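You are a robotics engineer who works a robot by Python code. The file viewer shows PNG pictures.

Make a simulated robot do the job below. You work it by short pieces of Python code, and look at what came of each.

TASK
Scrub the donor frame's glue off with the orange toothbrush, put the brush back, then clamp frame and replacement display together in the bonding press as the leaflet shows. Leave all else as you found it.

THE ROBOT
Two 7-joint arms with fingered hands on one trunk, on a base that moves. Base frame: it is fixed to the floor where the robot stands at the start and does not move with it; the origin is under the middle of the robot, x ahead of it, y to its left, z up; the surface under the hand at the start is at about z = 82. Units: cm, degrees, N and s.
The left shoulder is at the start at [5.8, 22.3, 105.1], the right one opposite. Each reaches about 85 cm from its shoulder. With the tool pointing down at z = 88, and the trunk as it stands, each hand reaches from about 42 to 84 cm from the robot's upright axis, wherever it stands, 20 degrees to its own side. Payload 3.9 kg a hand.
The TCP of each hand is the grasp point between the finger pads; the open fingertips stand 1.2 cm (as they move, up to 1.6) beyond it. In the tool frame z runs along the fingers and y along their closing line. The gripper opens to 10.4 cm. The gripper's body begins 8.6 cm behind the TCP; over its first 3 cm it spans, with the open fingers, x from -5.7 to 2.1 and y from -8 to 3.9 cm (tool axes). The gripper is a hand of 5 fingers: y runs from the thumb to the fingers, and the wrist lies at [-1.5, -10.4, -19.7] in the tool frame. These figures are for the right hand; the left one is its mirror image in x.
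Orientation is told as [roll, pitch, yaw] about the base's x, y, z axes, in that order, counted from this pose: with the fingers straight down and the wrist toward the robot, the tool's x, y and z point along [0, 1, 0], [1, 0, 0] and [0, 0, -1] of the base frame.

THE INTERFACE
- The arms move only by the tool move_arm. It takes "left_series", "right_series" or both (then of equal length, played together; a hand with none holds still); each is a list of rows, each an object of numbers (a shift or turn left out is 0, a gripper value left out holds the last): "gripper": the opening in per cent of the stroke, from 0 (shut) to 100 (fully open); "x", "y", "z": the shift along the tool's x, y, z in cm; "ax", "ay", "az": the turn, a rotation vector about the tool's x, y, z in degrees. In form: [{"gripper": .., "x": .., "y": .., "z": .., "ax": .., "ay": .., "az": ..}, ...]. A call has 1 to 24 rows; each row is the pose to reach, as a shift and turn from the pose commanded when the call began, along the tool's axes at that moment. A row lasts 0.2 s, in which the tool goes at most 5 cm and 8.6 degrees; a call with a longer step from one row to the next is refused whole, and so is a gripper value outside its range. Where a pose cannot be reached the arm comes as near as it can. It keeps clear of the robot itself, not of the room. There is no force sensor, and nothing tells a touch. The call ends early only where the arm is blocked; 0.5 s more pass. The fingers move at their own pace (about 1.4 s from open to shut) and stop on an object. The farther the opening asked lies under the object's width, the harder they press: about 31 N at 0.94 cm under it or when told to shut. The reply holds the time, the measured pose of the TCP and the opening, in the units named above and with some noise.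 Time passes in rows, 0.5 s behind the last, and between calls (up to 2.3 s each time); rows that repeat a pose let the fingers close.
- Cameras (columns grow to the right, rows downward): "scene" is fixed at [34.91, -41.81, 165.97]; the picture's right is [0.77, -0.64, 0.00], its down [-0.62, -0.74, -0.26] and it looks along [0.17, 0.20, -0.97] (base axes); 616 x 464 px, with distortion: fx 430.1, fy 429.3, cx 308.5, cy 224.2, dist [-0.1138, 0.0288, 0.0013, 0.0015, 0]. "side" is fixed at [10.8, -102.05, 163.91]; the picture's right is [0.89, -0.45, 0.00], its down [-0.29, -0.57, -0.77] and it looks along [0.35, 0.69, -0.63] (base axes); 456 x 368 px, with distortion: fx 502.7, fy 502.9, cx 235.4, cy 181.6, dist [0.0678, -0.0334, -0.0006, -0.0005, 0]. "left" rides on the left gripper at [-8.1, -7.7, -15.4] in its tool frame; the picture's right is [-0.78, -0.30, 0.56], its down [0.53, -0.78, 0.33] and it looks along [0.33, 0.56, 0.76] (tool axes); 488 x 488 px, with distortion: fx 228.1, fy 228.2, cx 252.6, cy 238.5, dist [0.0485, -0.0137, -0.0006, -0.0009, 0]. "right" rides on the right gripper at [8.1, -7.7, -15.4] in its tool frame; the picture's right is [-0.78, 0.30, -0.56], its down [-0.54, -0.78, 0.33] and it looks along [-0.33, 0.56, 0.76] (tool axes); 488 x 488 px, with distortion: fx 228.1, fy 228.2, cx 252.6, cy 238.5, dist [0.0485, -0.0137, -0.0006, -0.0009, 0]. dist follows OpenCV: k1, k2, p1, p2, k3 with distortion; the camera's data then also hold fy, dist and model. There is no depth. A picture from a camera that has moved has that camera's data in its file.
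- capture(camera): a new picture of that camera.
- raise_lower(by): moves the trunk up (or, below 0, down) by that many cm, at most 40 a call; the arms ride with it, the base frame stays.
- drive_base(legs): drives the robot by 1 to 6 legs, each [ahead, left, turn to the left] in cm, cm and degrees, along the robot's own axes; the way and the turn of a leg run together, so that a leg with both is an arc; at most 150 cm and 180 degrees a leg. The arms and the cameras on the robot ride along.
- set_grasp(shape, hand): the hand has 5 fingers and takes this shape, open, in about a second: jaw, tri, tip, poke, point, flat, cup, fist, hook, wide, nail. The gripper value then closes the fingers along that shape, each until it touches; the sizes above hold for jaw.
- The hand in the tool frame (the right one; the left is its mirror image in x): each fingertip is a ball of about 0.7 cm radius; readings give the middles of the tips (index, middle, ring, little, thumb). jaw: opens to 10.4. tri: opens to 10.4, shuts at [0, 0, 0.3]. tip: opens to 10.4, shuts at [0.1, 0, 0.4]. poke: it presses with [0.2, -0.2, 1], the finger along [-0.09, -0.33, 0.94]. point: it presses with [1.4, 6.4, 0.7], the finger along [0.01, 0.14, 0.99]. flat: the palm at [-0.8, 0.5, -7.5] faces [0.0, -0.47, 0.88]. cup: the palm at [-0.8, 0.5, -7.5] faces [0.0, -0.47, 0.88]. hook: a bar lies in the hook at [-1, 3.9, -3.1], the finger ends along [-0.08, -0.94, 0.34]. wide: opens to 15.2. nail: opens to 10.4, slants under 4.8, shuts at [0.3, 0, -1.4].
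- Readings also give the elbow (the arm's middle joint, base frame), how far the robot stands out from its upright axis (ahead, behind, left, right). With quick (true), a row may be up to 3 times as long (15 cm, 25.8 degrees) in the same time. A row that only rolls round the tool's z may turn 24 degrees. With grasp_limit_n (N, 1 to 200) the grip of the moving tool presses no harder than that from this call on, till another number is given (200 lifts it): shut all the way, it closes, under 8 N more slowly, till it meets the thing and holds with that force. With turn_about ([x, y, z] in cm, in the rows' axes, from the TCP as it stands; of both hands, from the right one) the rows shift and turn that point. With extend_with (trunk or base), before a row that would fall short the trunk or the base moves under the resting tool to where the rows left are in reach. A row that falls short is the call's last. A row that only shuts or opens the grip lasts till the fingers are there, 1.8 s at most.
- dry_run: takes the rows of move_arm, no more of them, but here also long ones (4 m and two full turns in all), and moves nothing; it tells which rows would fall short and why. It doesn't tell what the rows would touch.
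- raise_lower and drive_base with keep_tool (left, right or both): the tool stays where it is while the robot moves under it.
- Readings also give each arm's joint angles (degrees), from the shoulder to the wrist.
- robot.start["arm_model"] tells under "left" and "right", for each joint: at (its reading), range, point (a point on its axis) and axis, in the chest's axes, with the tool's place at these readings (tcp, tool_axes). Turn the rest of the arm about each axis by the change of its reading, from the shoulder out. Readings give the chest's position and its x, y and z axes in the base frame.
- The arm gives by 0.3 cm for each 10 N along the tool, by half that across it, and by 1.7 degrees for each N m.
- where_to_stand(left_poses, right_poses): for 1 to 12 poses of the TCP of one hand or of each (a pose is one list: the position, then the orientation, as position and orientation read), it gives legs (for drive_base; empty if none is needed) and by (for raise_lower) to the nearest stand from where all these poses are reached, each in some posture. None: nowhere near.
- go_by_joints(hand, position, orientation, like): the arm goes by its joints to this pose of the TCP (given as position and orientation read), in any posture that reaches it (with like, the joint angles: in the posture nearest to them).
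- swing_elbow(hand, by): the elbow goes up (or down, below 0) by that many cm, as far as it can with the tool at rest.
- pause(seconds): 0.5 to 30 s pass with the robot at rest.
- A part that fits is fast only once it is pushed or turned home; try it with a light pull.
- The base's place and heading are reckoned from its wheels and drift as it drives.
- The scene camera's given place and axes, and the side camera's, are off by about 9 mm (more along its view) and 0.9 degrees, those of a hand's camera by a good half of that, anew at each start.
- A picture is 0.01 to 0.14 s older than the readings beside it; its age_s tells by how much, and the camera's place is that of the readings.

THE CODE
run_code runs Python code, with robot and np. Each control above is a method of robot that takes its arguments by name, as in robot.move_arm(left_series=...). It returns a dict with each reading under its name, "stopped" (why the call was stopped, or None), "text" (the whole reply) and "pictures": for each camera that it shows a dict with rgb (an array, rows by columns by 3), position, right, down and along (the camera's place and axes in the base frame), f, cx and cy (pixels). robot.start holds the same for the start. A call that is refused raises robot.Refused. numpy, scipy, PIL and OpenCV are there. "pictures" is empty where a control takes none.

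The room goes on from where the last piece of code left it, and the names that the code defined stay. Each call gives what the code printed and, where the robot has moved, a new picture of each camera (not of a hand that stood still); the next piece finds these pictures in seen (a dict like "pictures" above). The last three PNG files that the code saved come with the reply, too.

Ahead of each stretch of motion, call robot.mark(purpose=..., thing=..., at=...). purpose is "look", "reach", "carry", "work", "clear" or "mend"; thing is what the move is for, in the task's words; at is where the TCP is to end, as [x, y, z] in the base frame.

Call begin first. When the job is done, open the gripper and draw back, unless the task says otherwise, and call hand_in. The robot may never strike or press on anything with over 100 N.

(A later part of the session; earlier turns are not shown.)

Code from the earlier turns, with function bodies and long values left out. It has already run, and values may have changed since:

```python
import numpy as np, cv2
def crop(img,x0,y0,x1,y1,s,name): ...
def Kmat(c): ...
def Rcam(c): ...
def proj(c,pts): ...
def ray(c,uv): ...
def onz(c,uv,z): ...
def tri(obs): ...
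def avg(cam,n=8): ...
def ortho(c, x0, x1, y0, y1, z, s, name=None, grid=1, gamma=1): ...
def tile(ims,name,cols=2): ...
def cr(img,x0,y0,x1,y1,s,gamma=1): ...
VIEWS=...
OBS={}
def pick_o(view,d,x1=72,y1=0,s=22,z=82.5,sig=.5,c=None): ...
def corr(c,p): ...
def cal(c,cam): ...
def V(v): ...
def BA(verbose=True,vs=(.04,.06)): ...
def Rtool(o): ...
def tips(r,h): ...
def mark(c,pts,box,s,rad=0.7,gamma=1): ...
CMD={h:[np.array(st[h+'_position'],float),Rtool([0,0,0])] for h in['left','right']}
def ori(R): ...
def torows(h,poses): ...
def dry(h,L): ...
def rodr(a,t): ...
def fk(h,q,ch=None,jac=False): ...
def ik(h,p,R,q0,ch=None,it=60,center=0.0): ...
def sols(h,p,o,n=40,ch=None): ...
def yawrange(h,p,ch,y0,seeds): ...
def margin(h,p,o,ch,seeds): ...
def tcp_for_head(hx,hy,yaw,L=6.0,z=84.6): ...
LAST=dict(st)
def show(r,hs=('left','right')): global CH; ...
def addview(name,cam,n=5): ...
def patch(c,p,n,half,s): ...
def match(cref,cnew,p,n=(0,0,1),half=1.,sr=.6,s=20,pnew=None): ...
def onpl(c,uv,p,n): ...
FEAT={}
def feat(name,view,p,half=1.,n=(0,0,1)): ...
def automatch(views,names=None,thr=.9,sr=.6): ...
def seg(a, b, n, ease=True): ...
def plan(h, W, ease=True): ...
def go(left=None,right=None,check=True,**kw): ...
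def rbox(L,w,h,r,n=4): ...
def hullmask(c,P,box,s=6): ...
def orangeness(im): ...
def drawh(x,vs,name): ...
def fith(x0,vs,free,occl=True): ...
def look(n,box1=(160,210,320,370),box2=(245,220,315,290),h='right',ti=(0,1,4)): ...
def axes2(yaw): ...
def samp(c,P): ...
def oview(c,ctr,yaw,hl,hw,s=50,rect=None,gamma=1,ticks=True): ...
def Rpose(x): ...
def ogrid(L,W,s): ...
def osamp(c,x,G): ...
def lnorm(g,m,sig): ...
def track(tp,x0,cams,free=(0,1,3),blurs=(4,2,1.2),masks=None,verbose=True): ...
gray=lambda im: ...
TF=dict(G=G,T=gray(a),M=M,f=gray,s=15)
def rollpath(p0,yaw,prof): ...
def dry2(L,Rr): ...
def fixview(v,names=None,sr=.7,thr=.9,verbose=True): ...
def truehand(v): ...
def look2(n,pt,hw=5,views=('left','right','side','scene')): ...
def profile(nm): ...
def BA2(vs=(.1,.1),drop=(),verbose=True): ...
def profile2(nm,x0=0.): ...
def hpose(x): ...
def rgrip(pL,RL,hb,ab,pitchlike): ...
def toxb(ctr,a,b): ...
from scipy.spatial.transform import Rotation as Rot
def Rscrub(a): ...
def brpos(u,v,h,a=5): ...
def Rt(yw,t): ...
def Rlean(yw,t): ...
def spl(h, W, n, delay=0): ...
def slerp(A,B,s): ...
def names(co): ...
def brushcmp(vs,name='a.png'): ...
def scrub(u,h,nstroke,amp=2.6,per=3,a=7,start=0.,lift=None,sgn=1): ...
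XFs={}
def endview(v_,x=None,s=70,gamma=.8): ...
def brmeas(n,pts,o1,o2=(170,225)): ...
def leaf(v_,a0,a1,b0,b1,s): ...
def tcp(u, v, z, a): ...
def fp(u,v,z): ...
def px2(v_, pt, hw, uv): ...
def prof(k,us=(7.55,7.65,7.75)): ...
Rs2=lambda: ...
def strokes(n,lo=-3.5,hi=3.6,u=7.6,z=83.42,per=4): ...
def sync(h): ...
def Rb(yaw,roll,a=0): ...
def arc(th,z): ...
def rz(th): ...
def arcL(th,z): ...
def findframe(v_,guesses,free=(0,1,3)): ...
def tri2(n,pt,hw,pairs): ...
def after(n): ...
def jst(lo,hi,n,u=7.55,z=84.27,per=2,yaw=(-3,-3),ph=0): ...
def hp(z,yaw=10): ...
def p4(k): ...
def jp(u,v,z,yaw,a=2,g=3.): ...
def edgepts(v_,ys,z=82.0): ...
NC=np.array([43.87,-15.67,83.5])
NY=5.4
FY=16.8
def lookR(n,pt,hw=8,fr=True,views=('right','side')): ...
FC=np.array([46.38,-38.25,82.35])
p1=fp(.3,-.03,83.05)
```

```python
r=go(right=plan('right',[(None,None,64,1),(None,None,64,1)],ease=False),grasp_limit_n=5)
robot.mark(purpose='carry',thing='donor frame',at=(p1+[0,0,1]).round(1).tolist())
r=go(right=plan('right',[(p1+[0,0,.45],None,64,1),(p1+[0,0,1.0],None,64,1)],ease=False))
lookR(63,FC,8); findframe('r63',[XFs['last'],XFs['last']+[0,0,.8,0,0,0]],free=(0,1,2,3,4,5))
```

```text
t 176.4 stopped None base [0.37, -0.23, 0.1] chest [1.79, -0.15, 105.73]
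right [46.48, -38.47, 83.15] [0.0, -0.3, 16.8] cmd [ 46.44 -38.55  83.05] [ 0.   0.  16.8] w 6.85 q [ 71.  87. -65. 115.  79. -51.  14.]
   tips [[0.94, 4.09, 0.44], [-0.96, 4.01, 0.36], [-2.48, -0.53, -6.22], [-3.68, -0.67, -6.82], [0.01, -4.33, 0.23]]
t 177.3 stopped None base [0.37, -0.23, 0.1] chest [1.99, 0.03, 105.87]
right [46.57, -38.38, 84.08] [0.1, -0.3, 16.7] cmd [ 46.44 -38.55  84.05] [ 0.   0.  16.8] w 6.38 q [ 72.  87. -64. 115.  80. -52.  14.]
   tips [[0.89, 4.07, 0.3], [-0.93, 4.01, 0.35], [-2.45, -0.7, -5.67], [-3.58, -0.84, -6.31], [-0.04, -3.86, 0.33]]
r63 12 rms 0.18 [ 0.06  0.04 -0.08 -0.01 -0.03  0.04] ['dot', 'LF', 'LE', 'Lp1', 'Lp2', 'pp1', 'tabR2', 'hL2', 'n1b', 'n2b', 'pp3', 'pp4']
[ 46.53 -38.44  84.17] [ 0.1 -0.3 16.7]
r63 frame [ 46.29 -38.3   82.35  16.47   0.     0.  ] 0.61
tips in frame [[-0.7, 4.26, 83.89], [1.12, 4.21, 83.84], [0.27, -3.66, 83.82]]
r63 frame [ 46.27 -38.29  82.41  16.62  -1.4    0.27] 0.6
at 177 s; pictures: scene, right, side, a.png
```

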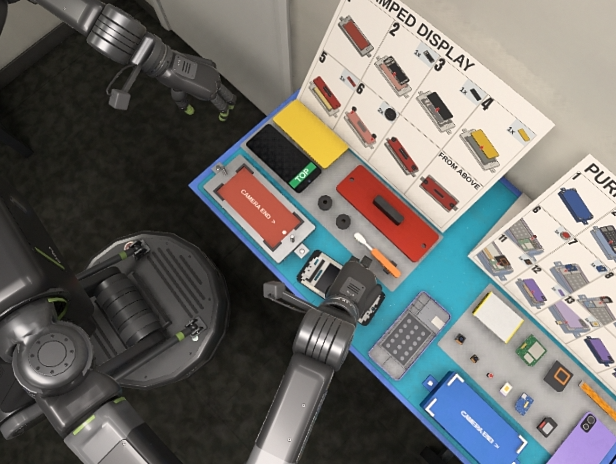

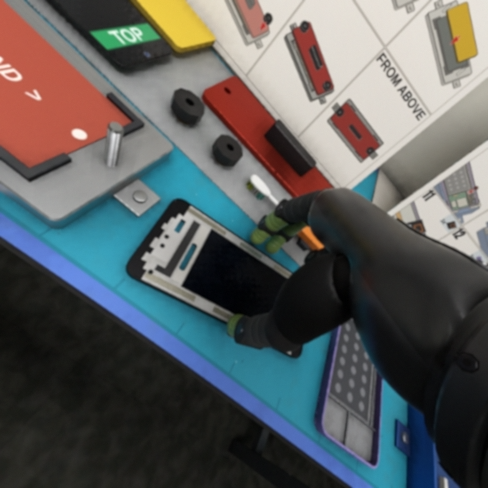

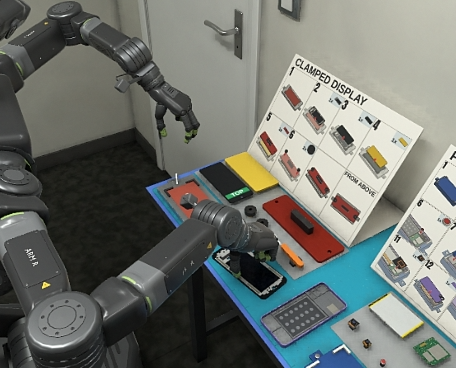

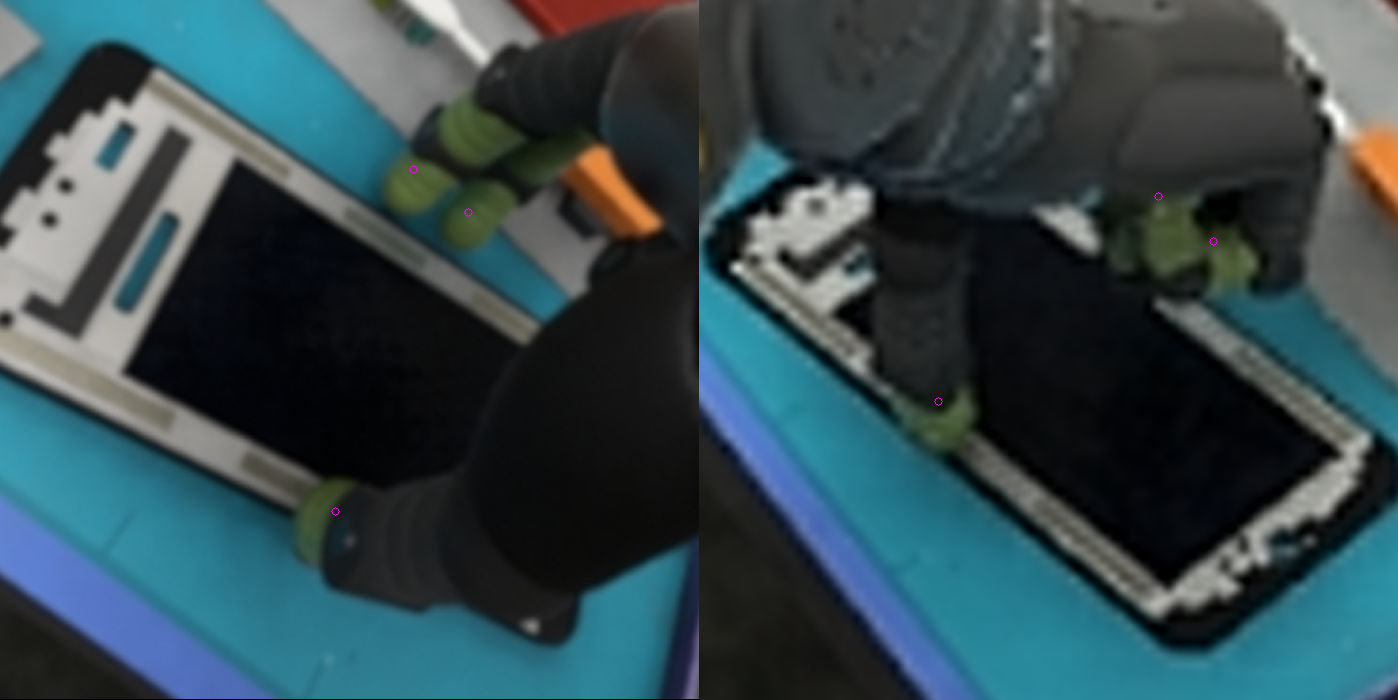

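```python
FC=np.array([46.3,-38.3,82.35]); FY=16.55; fu,fv=axes2(FY)
p1=fp(1.3,-.05,83.1)+[0,-.1,0]
robot.mark(purpose='reach',thing='donor frame',at=p1.round(1).tolist())
r=go(right=plan('right',[(p1+[0,0,.9],Rtool([0,0,FY]),80,1),(p1+[0,0,.15],None,80,1),(p1,None,80,1),(None,None,68,1),(None,None,68,1)],ease=False),grasp_limit_n=4)
def fpose(cx,cy,yw,u0=1.3,z=83.1):
    u,v=axes2(yw); p=np.array([cx,cy,z])+u0*u-.05*v+[0,-.1,0]; return (p,Rtool([0,0,yw]),None)
S=spl('right',[fpose(44.6,-38.9,30),fpose(43.0,-39.1,52),fpose(41.8,-39.1,76),fpose(41.0,-39.1,95.4)],13)
robot.mark(purpose='work',thing='donor frame',at=S[-1][0].round(1).tolist())
r=go(right=S)
XFs['last']=np.array([41,-39.1,82.35,93,0,0])
look2(64,np.array([41,-39,82.4]),11,('right','side','scene')); fixview('r64'); print(truehand('r64')[0].round(2),ori(truehand('r64')[1]).round(1))
findframe('r64',[[41,-39.1,82.35,y_,0,0] for y_ in (95,88,80)])
```

```text
t 179.5 stopped None base [0.37, -0.23, 0.1] chest [1.98, 0.05, 105.88]
right [46.52, -39.6, 83.14] [0.0, -0.4, 16.7] cmd [ 46.62 -39.66  83.1 ] [ 0.   0.  16.6] w 6.9 q [ 71.  88. -65. 113.  81. -50.  11.]
   tips [[0.87, 4.17, 0.38], [-0.82, 4.24, 0.4], [-2.53, -0.73, -5.94], [-3.56, -0.68, -6.6], [-0.04, -4.34, 0.32]]
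t 182.5 stopped None base [0.37, -0.23, 0.1] chest [1.85, -0.14, 105.66]
right [42.44, -39.19, 83.31] [0.0, -0.2, 95.6] cmd [ 42.3  -39.13  83.1 ] [ 0.   0.  95.4] w 6.88 q [ 77.  76. -66.  90. 122. -88. -84.]
   tips [[0.9, 4.26, 0.39], [-0.84, 4.13, 0.44], [-2.54, -0.68, -5.63], [-3.63, -0.77, -6.33], [-0.02, -4.35, 0.31]]
r64 6 rms 0.16 [-0.19  0.   -0.19 -0.1   0.02 -0.08] ['dot', 'gt', 'trayNR', 'END', 'MER', 'hR2']
[ 42.22 -39.35  83.35] [ 0.1 -0.3 95.6]
r64 frame [ 40.92 -39.39  82.35  89.54   0.     0.  ] 0.58
at 183 s; pictures: scene, right, side, a.png
```

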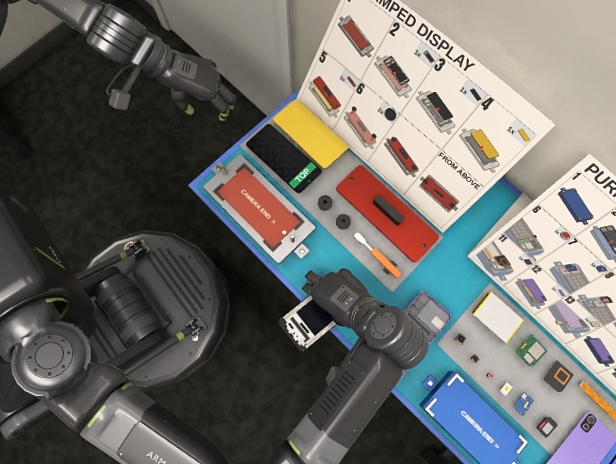

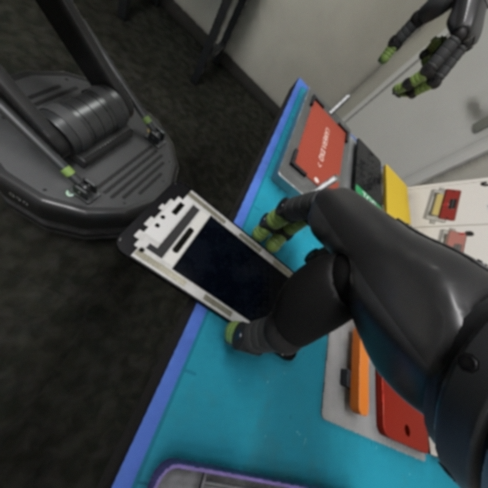

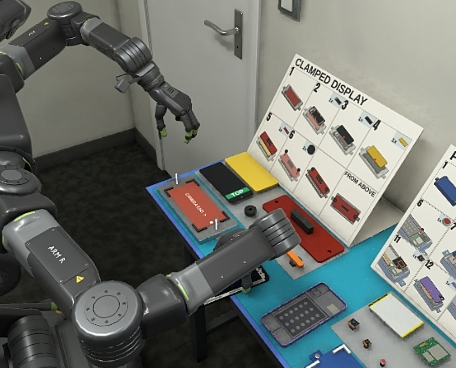

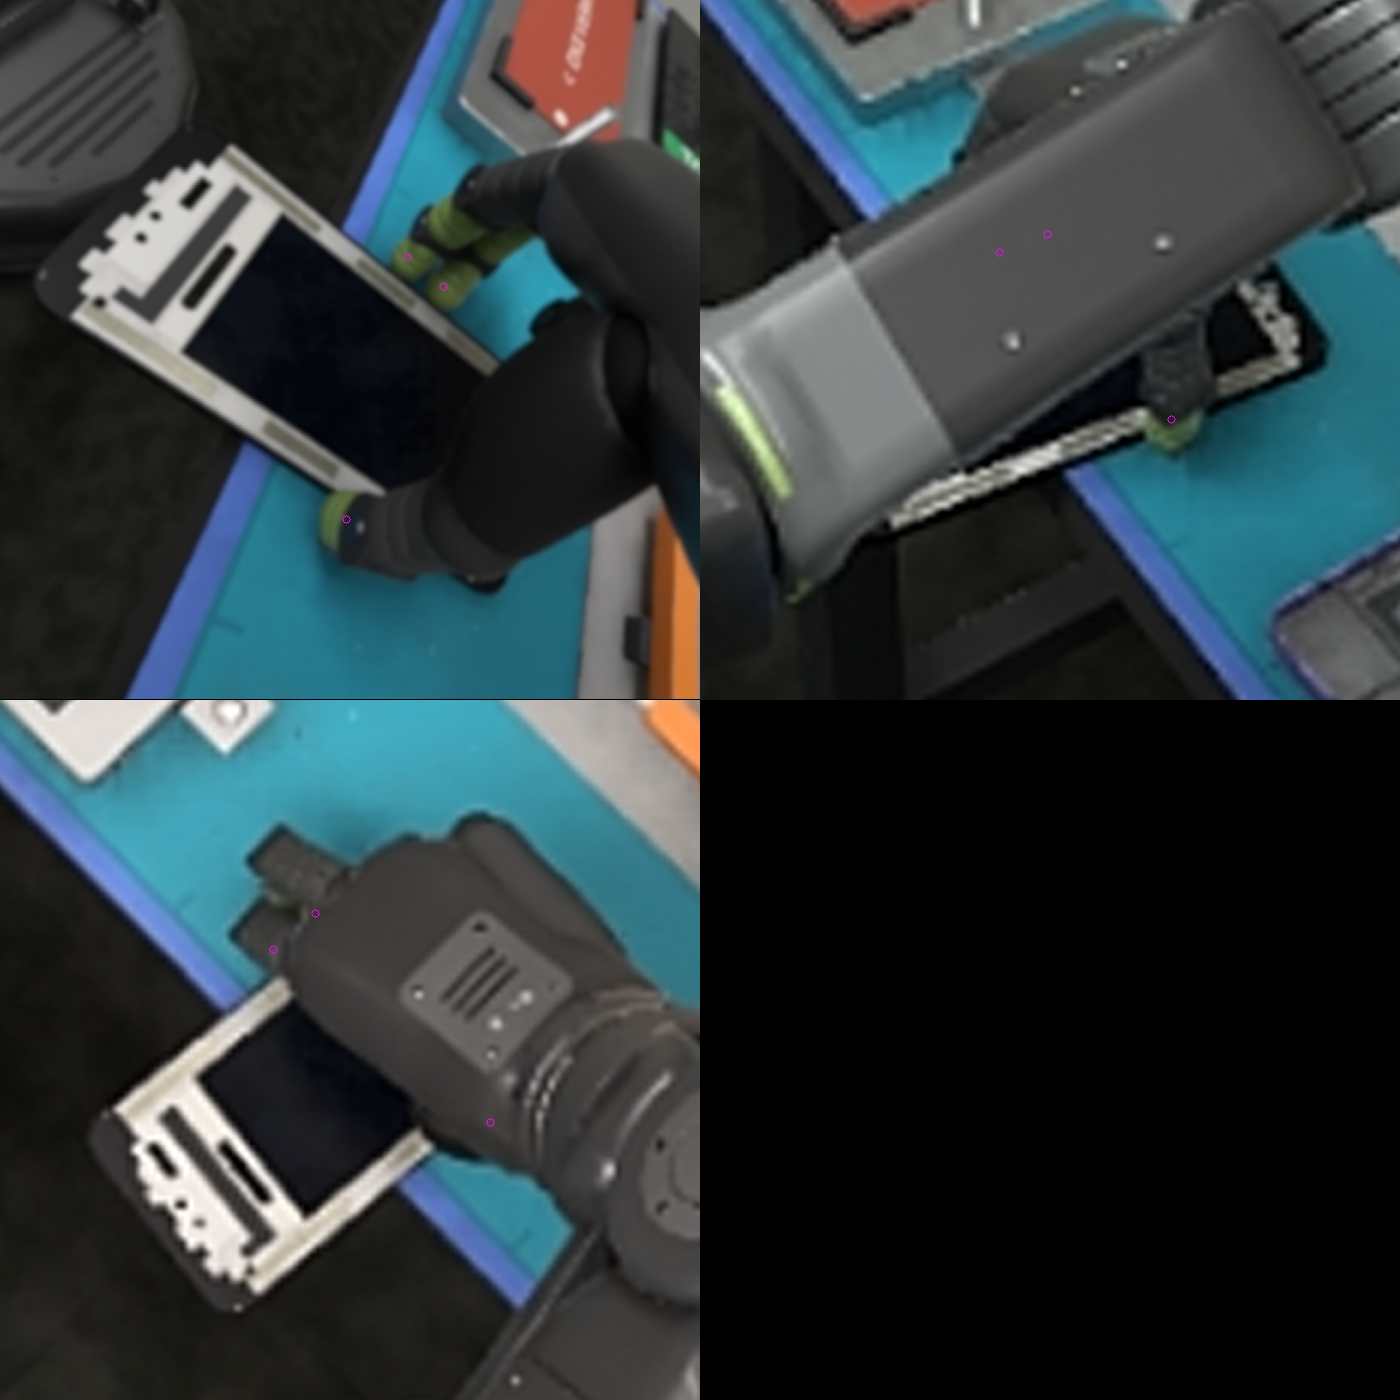

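```python
S=[fpose(40.8,-39.1,101.4)]
r=go(right=plan('right',[(S[0][0],S[0][1],None,1),(None,None,None,1),(S[0][0]+[0,0,.2],None,84,1)],ease=False))
look2(65,np.array([41,-39,82.4]),11,('right',)); fixview('r65'); print(truehand('r65')[0].round(2),ori(truehand('r65')[1]).round(1))
x_=findframe('r65',[[40.7,-39.4,82.35,y_,0,0] for y_ in (95,91)])
```

```text
t 183.6 stopped None base [0.37, -0.24, 0.1] chest [1.86, -0.15, 105.66]
right [42.11, -38.99, 83.5] [0.0, -0.1, 101.2] cmd [ 42.08 -38.99  83.3 ] [  0.    0.  101.4] w 7.71 q [ 78.  75. -66.  89. 121. -92. -87.]
   tips [[0.89, 4.64, 0.45], [-0.86, 4.56, 0.43], [-2.53, -0.65, -5.6], [-3.63, -0.77, -6.33], [0.03, -4.68, 0.24]]
r65 6 rms 0.17 [-0.38  0.08 -0.24 -0.02  0.07 -0.07] ['gt', 'C', 'trayNR', 'END', 'MER', 'hR2']
[ 41.82 -39.36  83.43] [  0.1  -0.1 101.2]
r65 frame [ 40.74 -39.38  82.35  95.8    0.     0.  ] 0.6
at 184 s; pictures: scene, right, side, a.png
```

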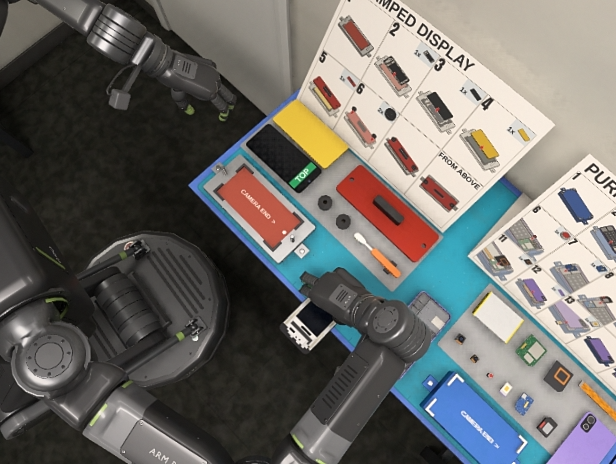

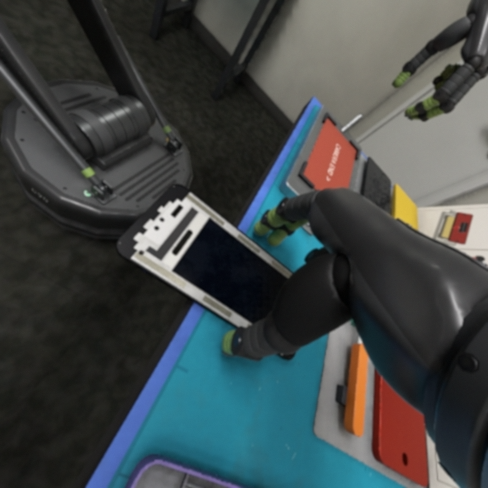

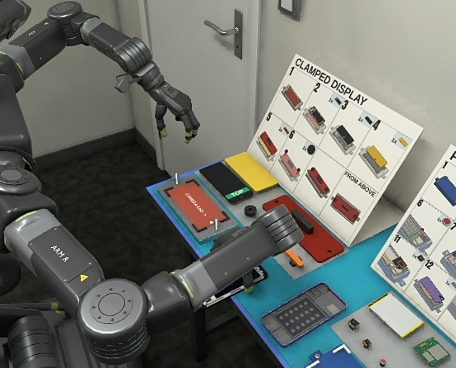

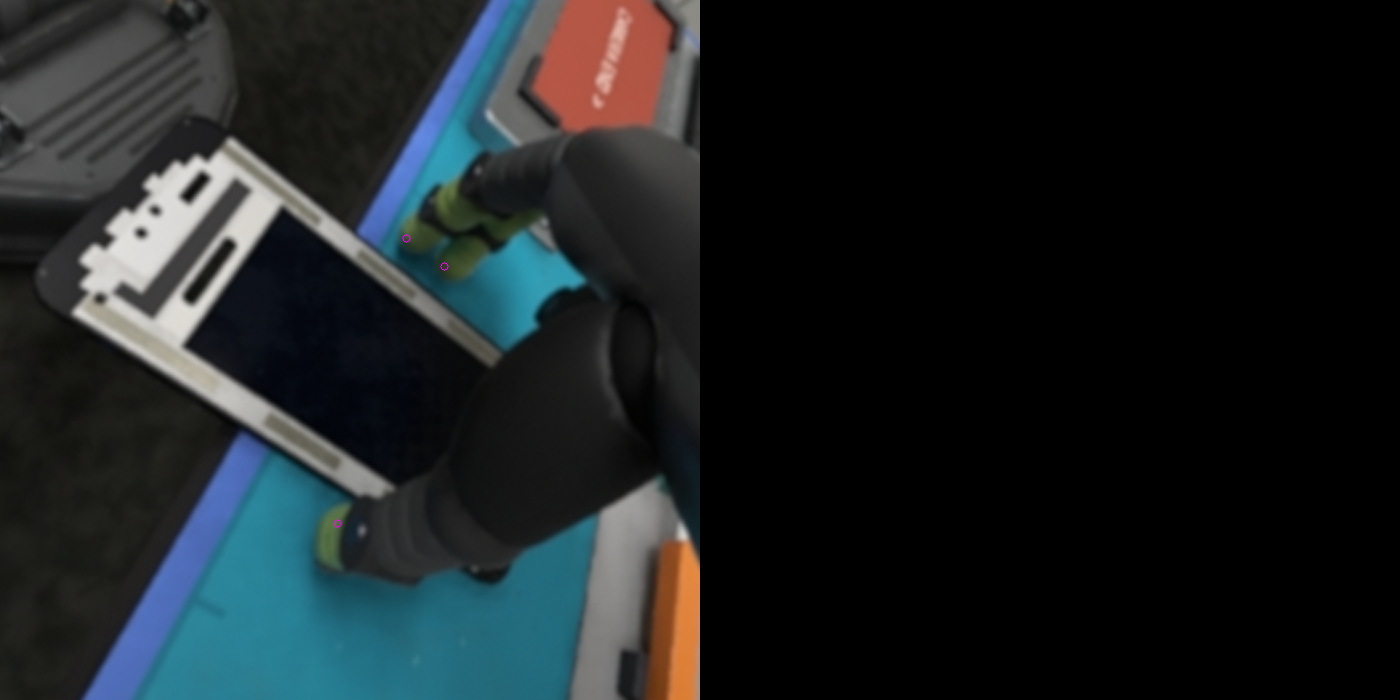

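```python
FC=np.array([40.74,-39.38,82.35]); FY=95.8; fu,fv=axes2(FY); offR=np.array([-.22,-.3,.05])
robot.mark(purpose='reach',thing='donor frame',at=(fp(-3.55,0,82.45)-offR).round(1).tolist())
r=go(right=spl('right',[(fp(-3.3,0,83.55)-offR,Rtool([0,0,FY]),84),(fp(-3.55,0,83.1)-offR,None,84),(fp(-3.55,0,82.45)-offR,None,84)],6))
XFs['last']=x_
lookR(66,fp(-3,0,82.3),8,views=('right','scene'))
```

```text
t 185.3 stopped None base [0.37, -0.23, 0.1] chest [1.84, -0.16, 105.66]
right [37.32, -39.26, 82.57] [0.2, 0.0, 95.9] cmd [ 37.43 -39.44  82.4 ] [ 0.   0.  95.8] w 8.62 q [ 73.  85. -66. 100. 124. -83. -85.]
   tips [[0.86, 5.17, 0.41], [-0.8, 5.05, 0.43], [-2.53, -0.65, -5.6], [-3.67, -0.8, -6.18], [-0.05, -5.24, 0.29]]
r66 3 rms 0.08 [-0.29  0.09 -0.28  0.    0.01 -0.07] ['trayNR', 'END', 'MER']
[ 37.07 -39.6   82.59] [ 0.2 -0.  95.8]
r66 frame [ 40.75 -39.41  82.35  96.01   0.     0.  ] 0.53
tips in frame [[-4.52, 5.36, 82.18], [-2.86, 5.24, 82.16], [-3.64, -5.05, 82.3]]
at 185 s; pictures: scene, right, side, a.png
```

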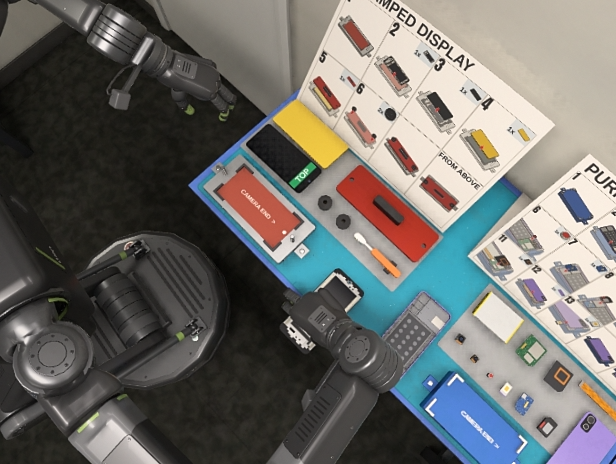

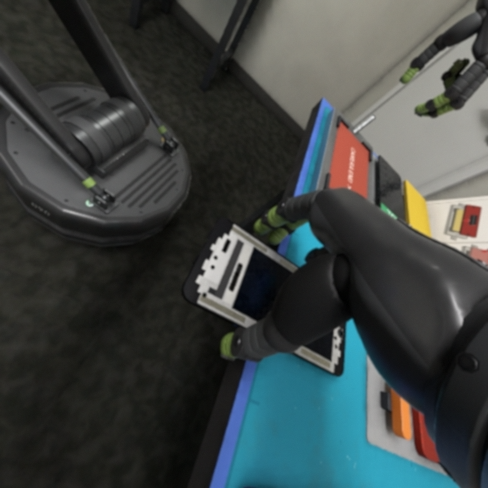

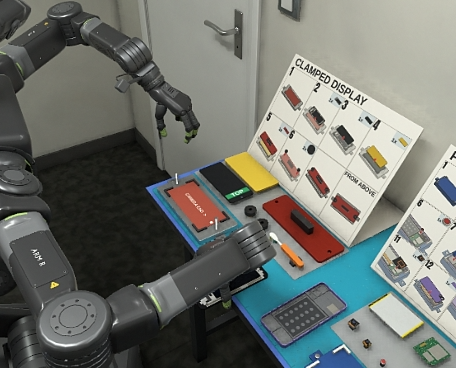

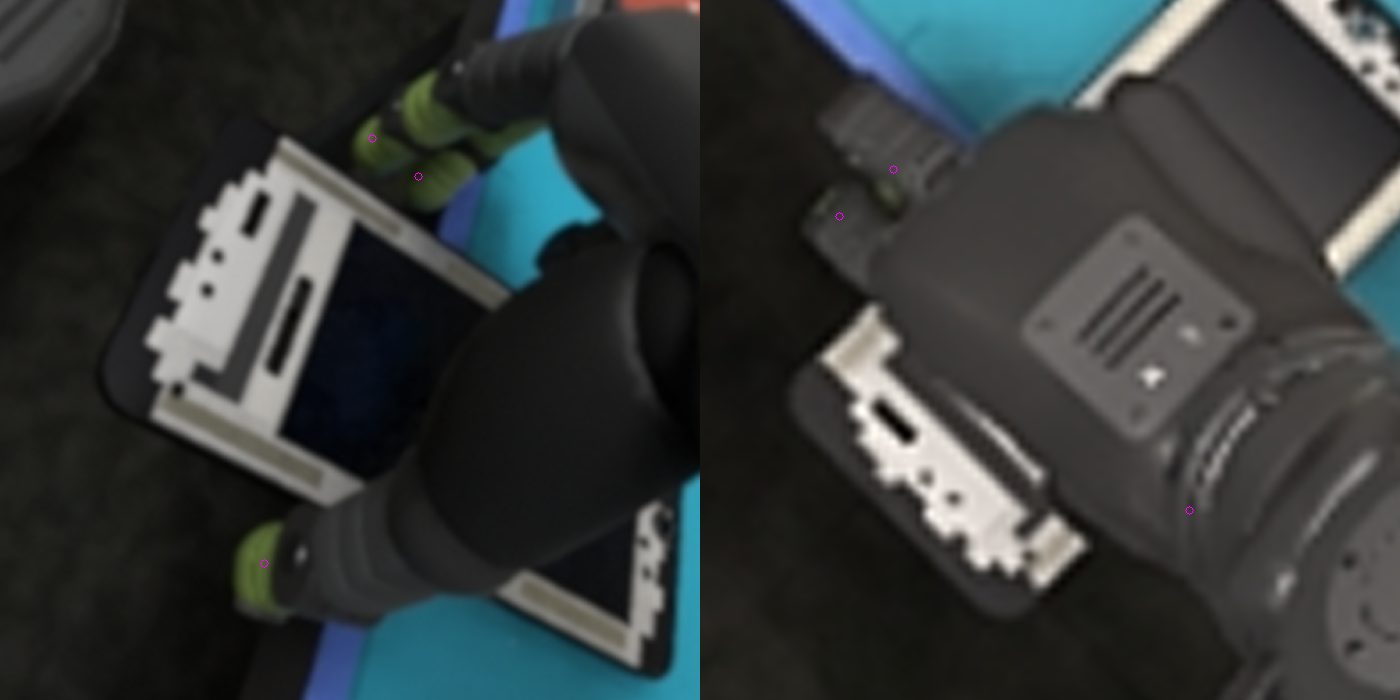

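```python
def inhand(v_,guess=None,free=(0,1,2,3,4,5)):
    h=VIEWS[v_]['cam']; x_=findframe(v_,[XFs['last'] if guess is None else guess],free=free); p_,R_=truehand(v_)
    G=np.array([[[0,0,0],[1,0,0],[0,1,0.]]]); return x_,p_,R_
for fr in ((0,1,2,3),(0,1,2,3,4,5)):
    x6=track(TF,XFs['r66'],[V('r66')],free=fr)
x6=track(TF,XFs['r66'],[V('r66'),V('scene66')],free=(0,1,2,3))
```

```text
fit [ 40.74 -39.41  82.35  96.01   0.     0.  ] inlier [0.53]
fit [ 40.73 -39.42  82.37  96.04  -0.61   0.24] inlier [0.53]
fit [ 40.76 -39.39  82.33  96.03   0.     0.  ] inlier [0.53, 0.36]
at 185 s; pictures: none, as the robot has not moved
```

```python
p1=CMD['right'][0]-.12*fv+[0,0,-.2]; RG=Rtool([0,0,FY])@Rot.from_euler('x',-.7,degrees=True).as_matrix(); print(RG[2])
r=go(right=plan('right',[(p1,RG,78,1),(None,None,78,1),(None,None,55,1),(None,None,55,1)],ease=False),grasp_limit_n=6)
def framein(v_,guesses=None):
    x_=findframe(v_,guesses or [XFs['last']],free=(0,1,2,3,4,5)); p_,R_=truehand(v_); Rf=Rpose(x_)
    T_=(p_+np.array(LAST[VIEWS[v_]['cam']+'_fingertips'])[[0,1,4]]@R_.T-x_[:3])@Rf
    print('tips in frame',T_.round(2).tolist()); return (x_[:3]-p_)@R_,R_.T@Rf
look2(67,fp(-3,0,82.3),8,('right','scene')); fixview('r67'); fi=framein('r67')
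```

```text
[ 0.          0.012217   -0.99992537]
t 187.3 stopped None base [0.37, -0.23, 0.1] chest [1.83, -0.15, 105.66]
right [37.51, -39.44, 82.19] [0.0, -0.9, 95.9] cmd [ 37.44 -39.56  82.2 ] [ 0.  -0.7 95.8] w 7.05 q [ 72.  85. -66.  99. 125. -83. -86.]
   tips [[0.79, 4.19, 0.35], [-0.86, 4.18, 0.42], [-2.54, -0.75, -6.19], [-3.54, -0.72, -6.7], [0.08, -4.29, 0.35]]
r67 3 rms 0.09 [-0.35  0.04 -0.31 -0.02  0.   -0.08] ['trayNR', 'END', 'MER']
r67 frame [ 40.75 -39.39  82.47  95.79  -0.63   1.04] 0.52
tips in frame [[-4.37, 4.18, -0.57], [-2.72, 4.18, -0.61], [-3.65, -4.29, -0.79]]
at 187 s; pictures: scene, right, side, a.png
```

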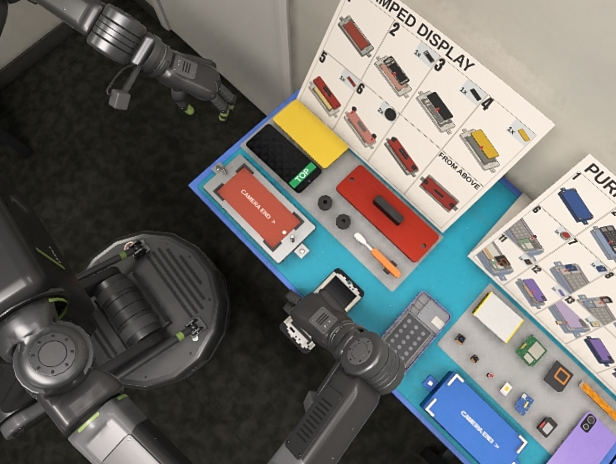

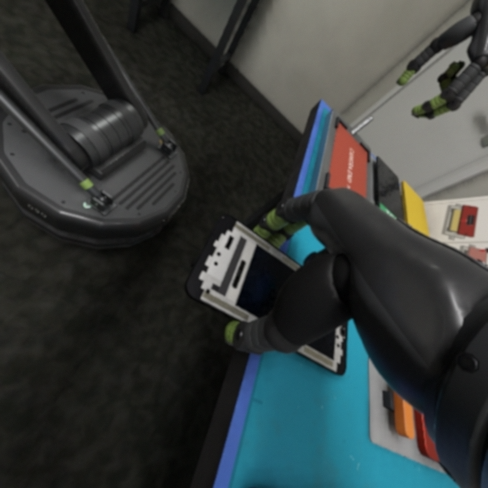

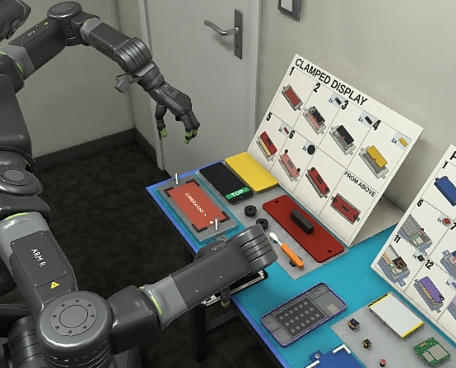

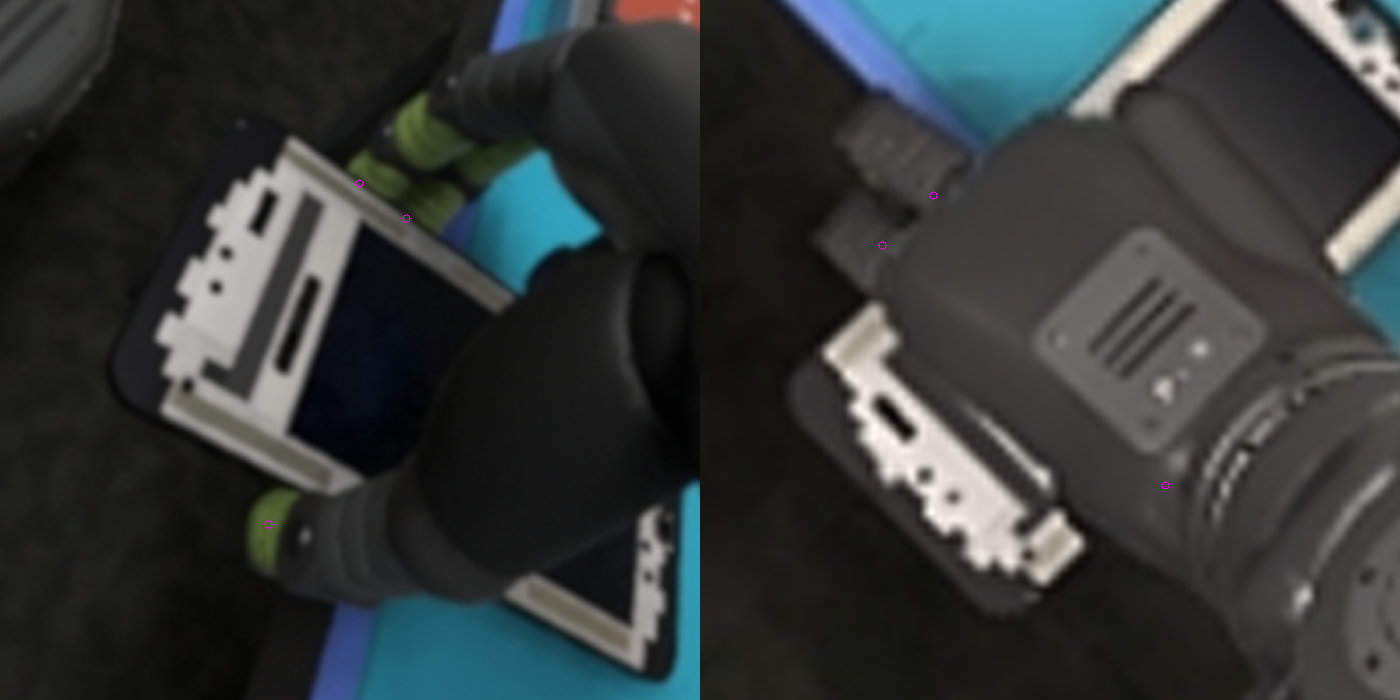

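```python
p0=CMD['right'][0]
robot.mark(purpose='carry',thing='donor frame',at=(p0+[2.5,0,3]).round(1).tolist())
r=go(right=spl('right',[(p0+[0,0,1.6],None,None),(p0+[2.5,.3,2.8],rz(-8)@RG,None)],5))
look2(68,CMD['right'][0]+[3,0,0],10,('right','scene')); fixview('r68'); p_,R_=truehand('r68')
def guess(fi,v_):
    p_,R_=truehand(v_); c=p_+R_@fi[0]; Rf=R_@fi[1]; yw=np.degrees(np.arctan2(Rf[0,0],-Rf[1,0])); u,v=axes2(yw)
    e=Rot.from_matrix(np.array([u,v,[0,0,1]])@Rf).as_euler('xyz',degrees=True); return np.array([*c,yw+e[2],e[0],e[1]])
g=guess(fi,'r68'); print(g.round(2)); fi=framein('r68',[g,g+[0,0,-.3,0,0,4]]); print(fi[0].round(2))
```

```text
t 188.8 stopped None base [0.37, -0.23, 0.1] chest [1.85, -0.16, 105.66]
right [40.0, -39.15, 85.19] [0.0, -0.8, 87.8] cmd [ 39.94 -39.26  85.  ] [ 0.  -0.7 87.8] w 7.04 q [ 75.  83. -63.  97. 124. -82. -76.]
   tips [[0.79, 4.19, 0.35], [-0.86, 4.18, 0.42], [-2.55, -0.41, -6.47], [-3.74, -0.43, -7.05], [0.08, -4.29, 0.35]]
r68 7 rms 0.16 [-0.17  0.11 -0.18 -0.02  0.06 -0.11] ['dot', 'gt', 'C', 'trayNR', 'END', 'MER', 'L5']
[ 43.42 -39.51  85.44  87.68  -0.75   1.1 ]
r68 frame [ 43.29 -39.54  84.98  87.53  -0.71   5.35] 0.52
tips in frame [[-4.24, 4.2, -0.43], [-2.59, 4.2, -0.35], [-3.49, -4.27, -0.59]]
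[-3.46 -0.02  0.19]
at 189 s; pictures: scene, right, side, a.png
```

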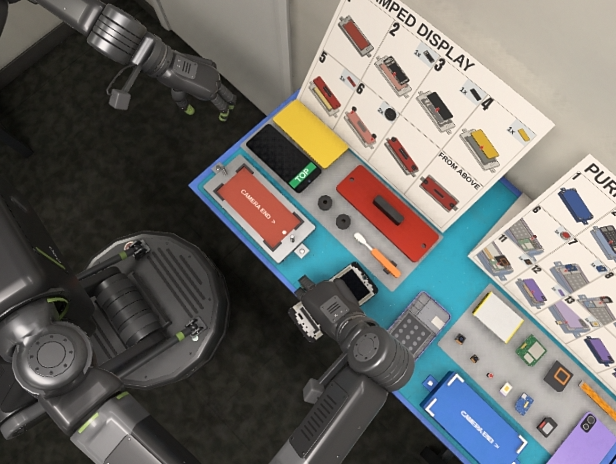

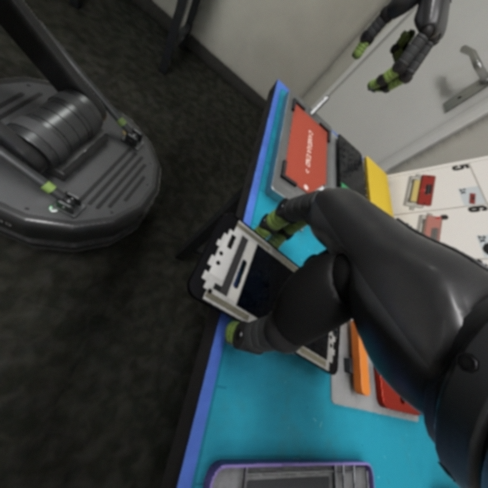

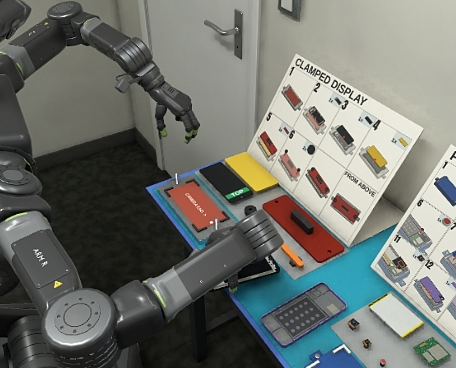

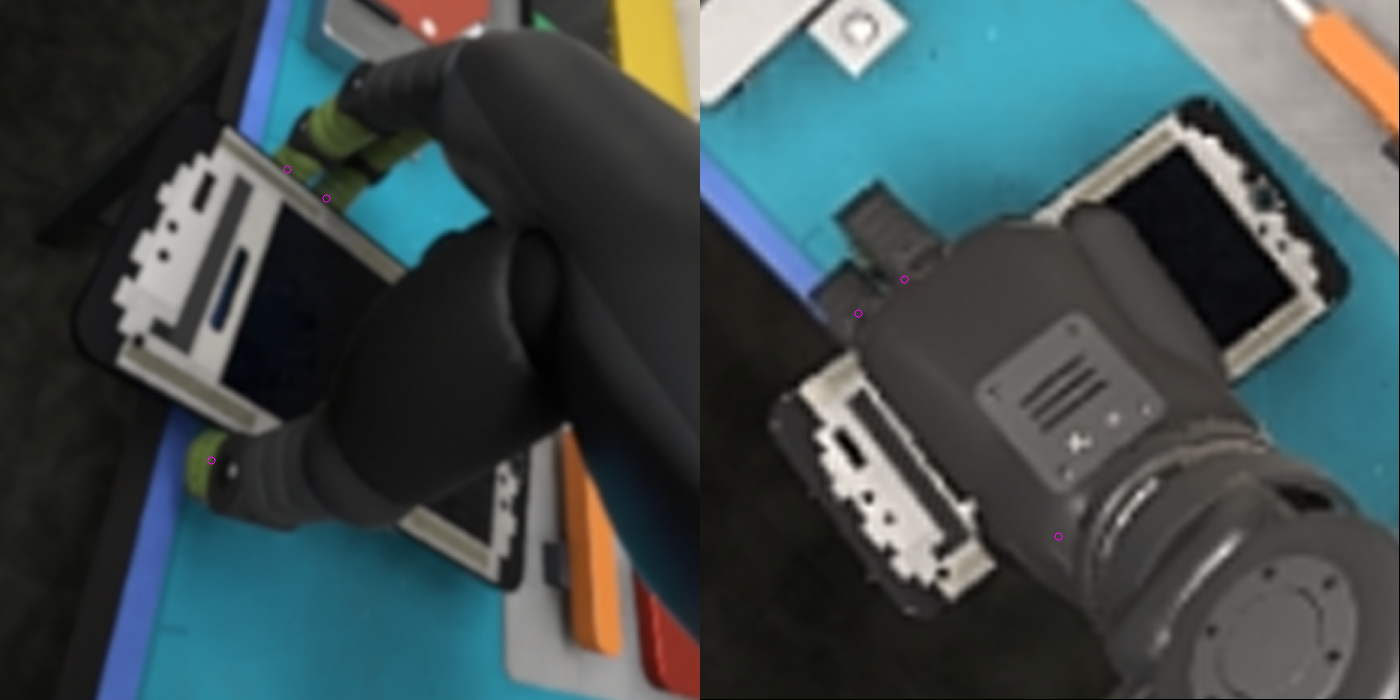

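```python
def handfor(fi,x):
    Rf=Rpose(np.array(x,float)); R=Rf@fi[1].T; return np.array(x[:3])-R@fi[0],R
pN,RN=handfor(fi,[NC[0],NC[1],85.4,NY,0,3.0]); print(pN,ori(RN))
R1=CMD['right'][1]
S=spl('right',[([42.5,-36.5,88.5],slerp(R1,RN,.3),None),([43.3,-25,90.8],slerp(R1,RN,.75),None),([pN[0],pN[1]-.5,90.3],RN,None),(pN+[0,0,3],RN,None),(pN,RN,None)],20)
robot.mark(purpose='carry',thing='donor frame',at=pN.round(1).tolist())
r=go(right=S)
look2(69,NC,12,('left','right','scene','side')); fixview('r69'); fixview('l69')
g=guess(fi,'r69'); print(g.round(2)); fi=framein('r69',[g,g+[0,0,-.3,0,0,4]]); print(fi[0].round(2))
x9=track(TF,XFs['r69'],[V('r69'),V('l69')],free=(0,1,2,3,4,5))
```

```text
[ 43.55278725 -12.2165975   85.45862213] [-2.24235052 -1.51951219  5.61623484]
t 193.2 stopped None base [0.37, -0.23, 0.1] chest [1.92, -0.05, 105.56]
right [43.56, -12.07, 85.36] [-2.0, -1.5, 5.6] cmd [ 43.55 -12.22  85.46] [-2.2 -1.5  5.6] w 7.38 q [ 86.  44. -75. 134.  48. -96.  77.]
   tips [[0.79, 4.19, 0.35], [-0.86, 4.18, 0.42], [-2.52, -0.37, -6.6], [-3.74, -0.43, -7.05], [-0.05, -4.35, 0.39]]
r69 10 rms 0.23 [-0.1   0.11 -0.04  0.03 -0.01  0.07] ['trayNL', 'L6', 'L2x', 'LF', 'LE', 'Lp1', 'Lp2', 'Lp3', 'Lp6', 'brNL']
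l69 12 rms 0.28 [-0.02 -0.02  0.11 -0.01 -0.02  0.06] ['trayNL', 'L6', 'L2x', 'Lp2', 'Lp3', 'L5', 'Lp6', 'Lp7', 'brNL', 'tabC', 'Lp1', 'L2']
[ 43.74 -15.52  85.23   5.42  -0.06   3.18]
r69 frame [ 43.82 -15.37  85.25   5.13   0.13   5.45] 0.55
tips in frame [[-4.1, 4.1, -0.63], [-2.45, 4.1, -0.48], [-3.17, -4.43, -0.75]]
[-3.32  0.06  0.17]
fit [ 43.87 -15.42  85.17   4.88   0.34   5.02] inlier [0.54, 0.48]
at 193 s; pictures: scene, right, side, a.png
```

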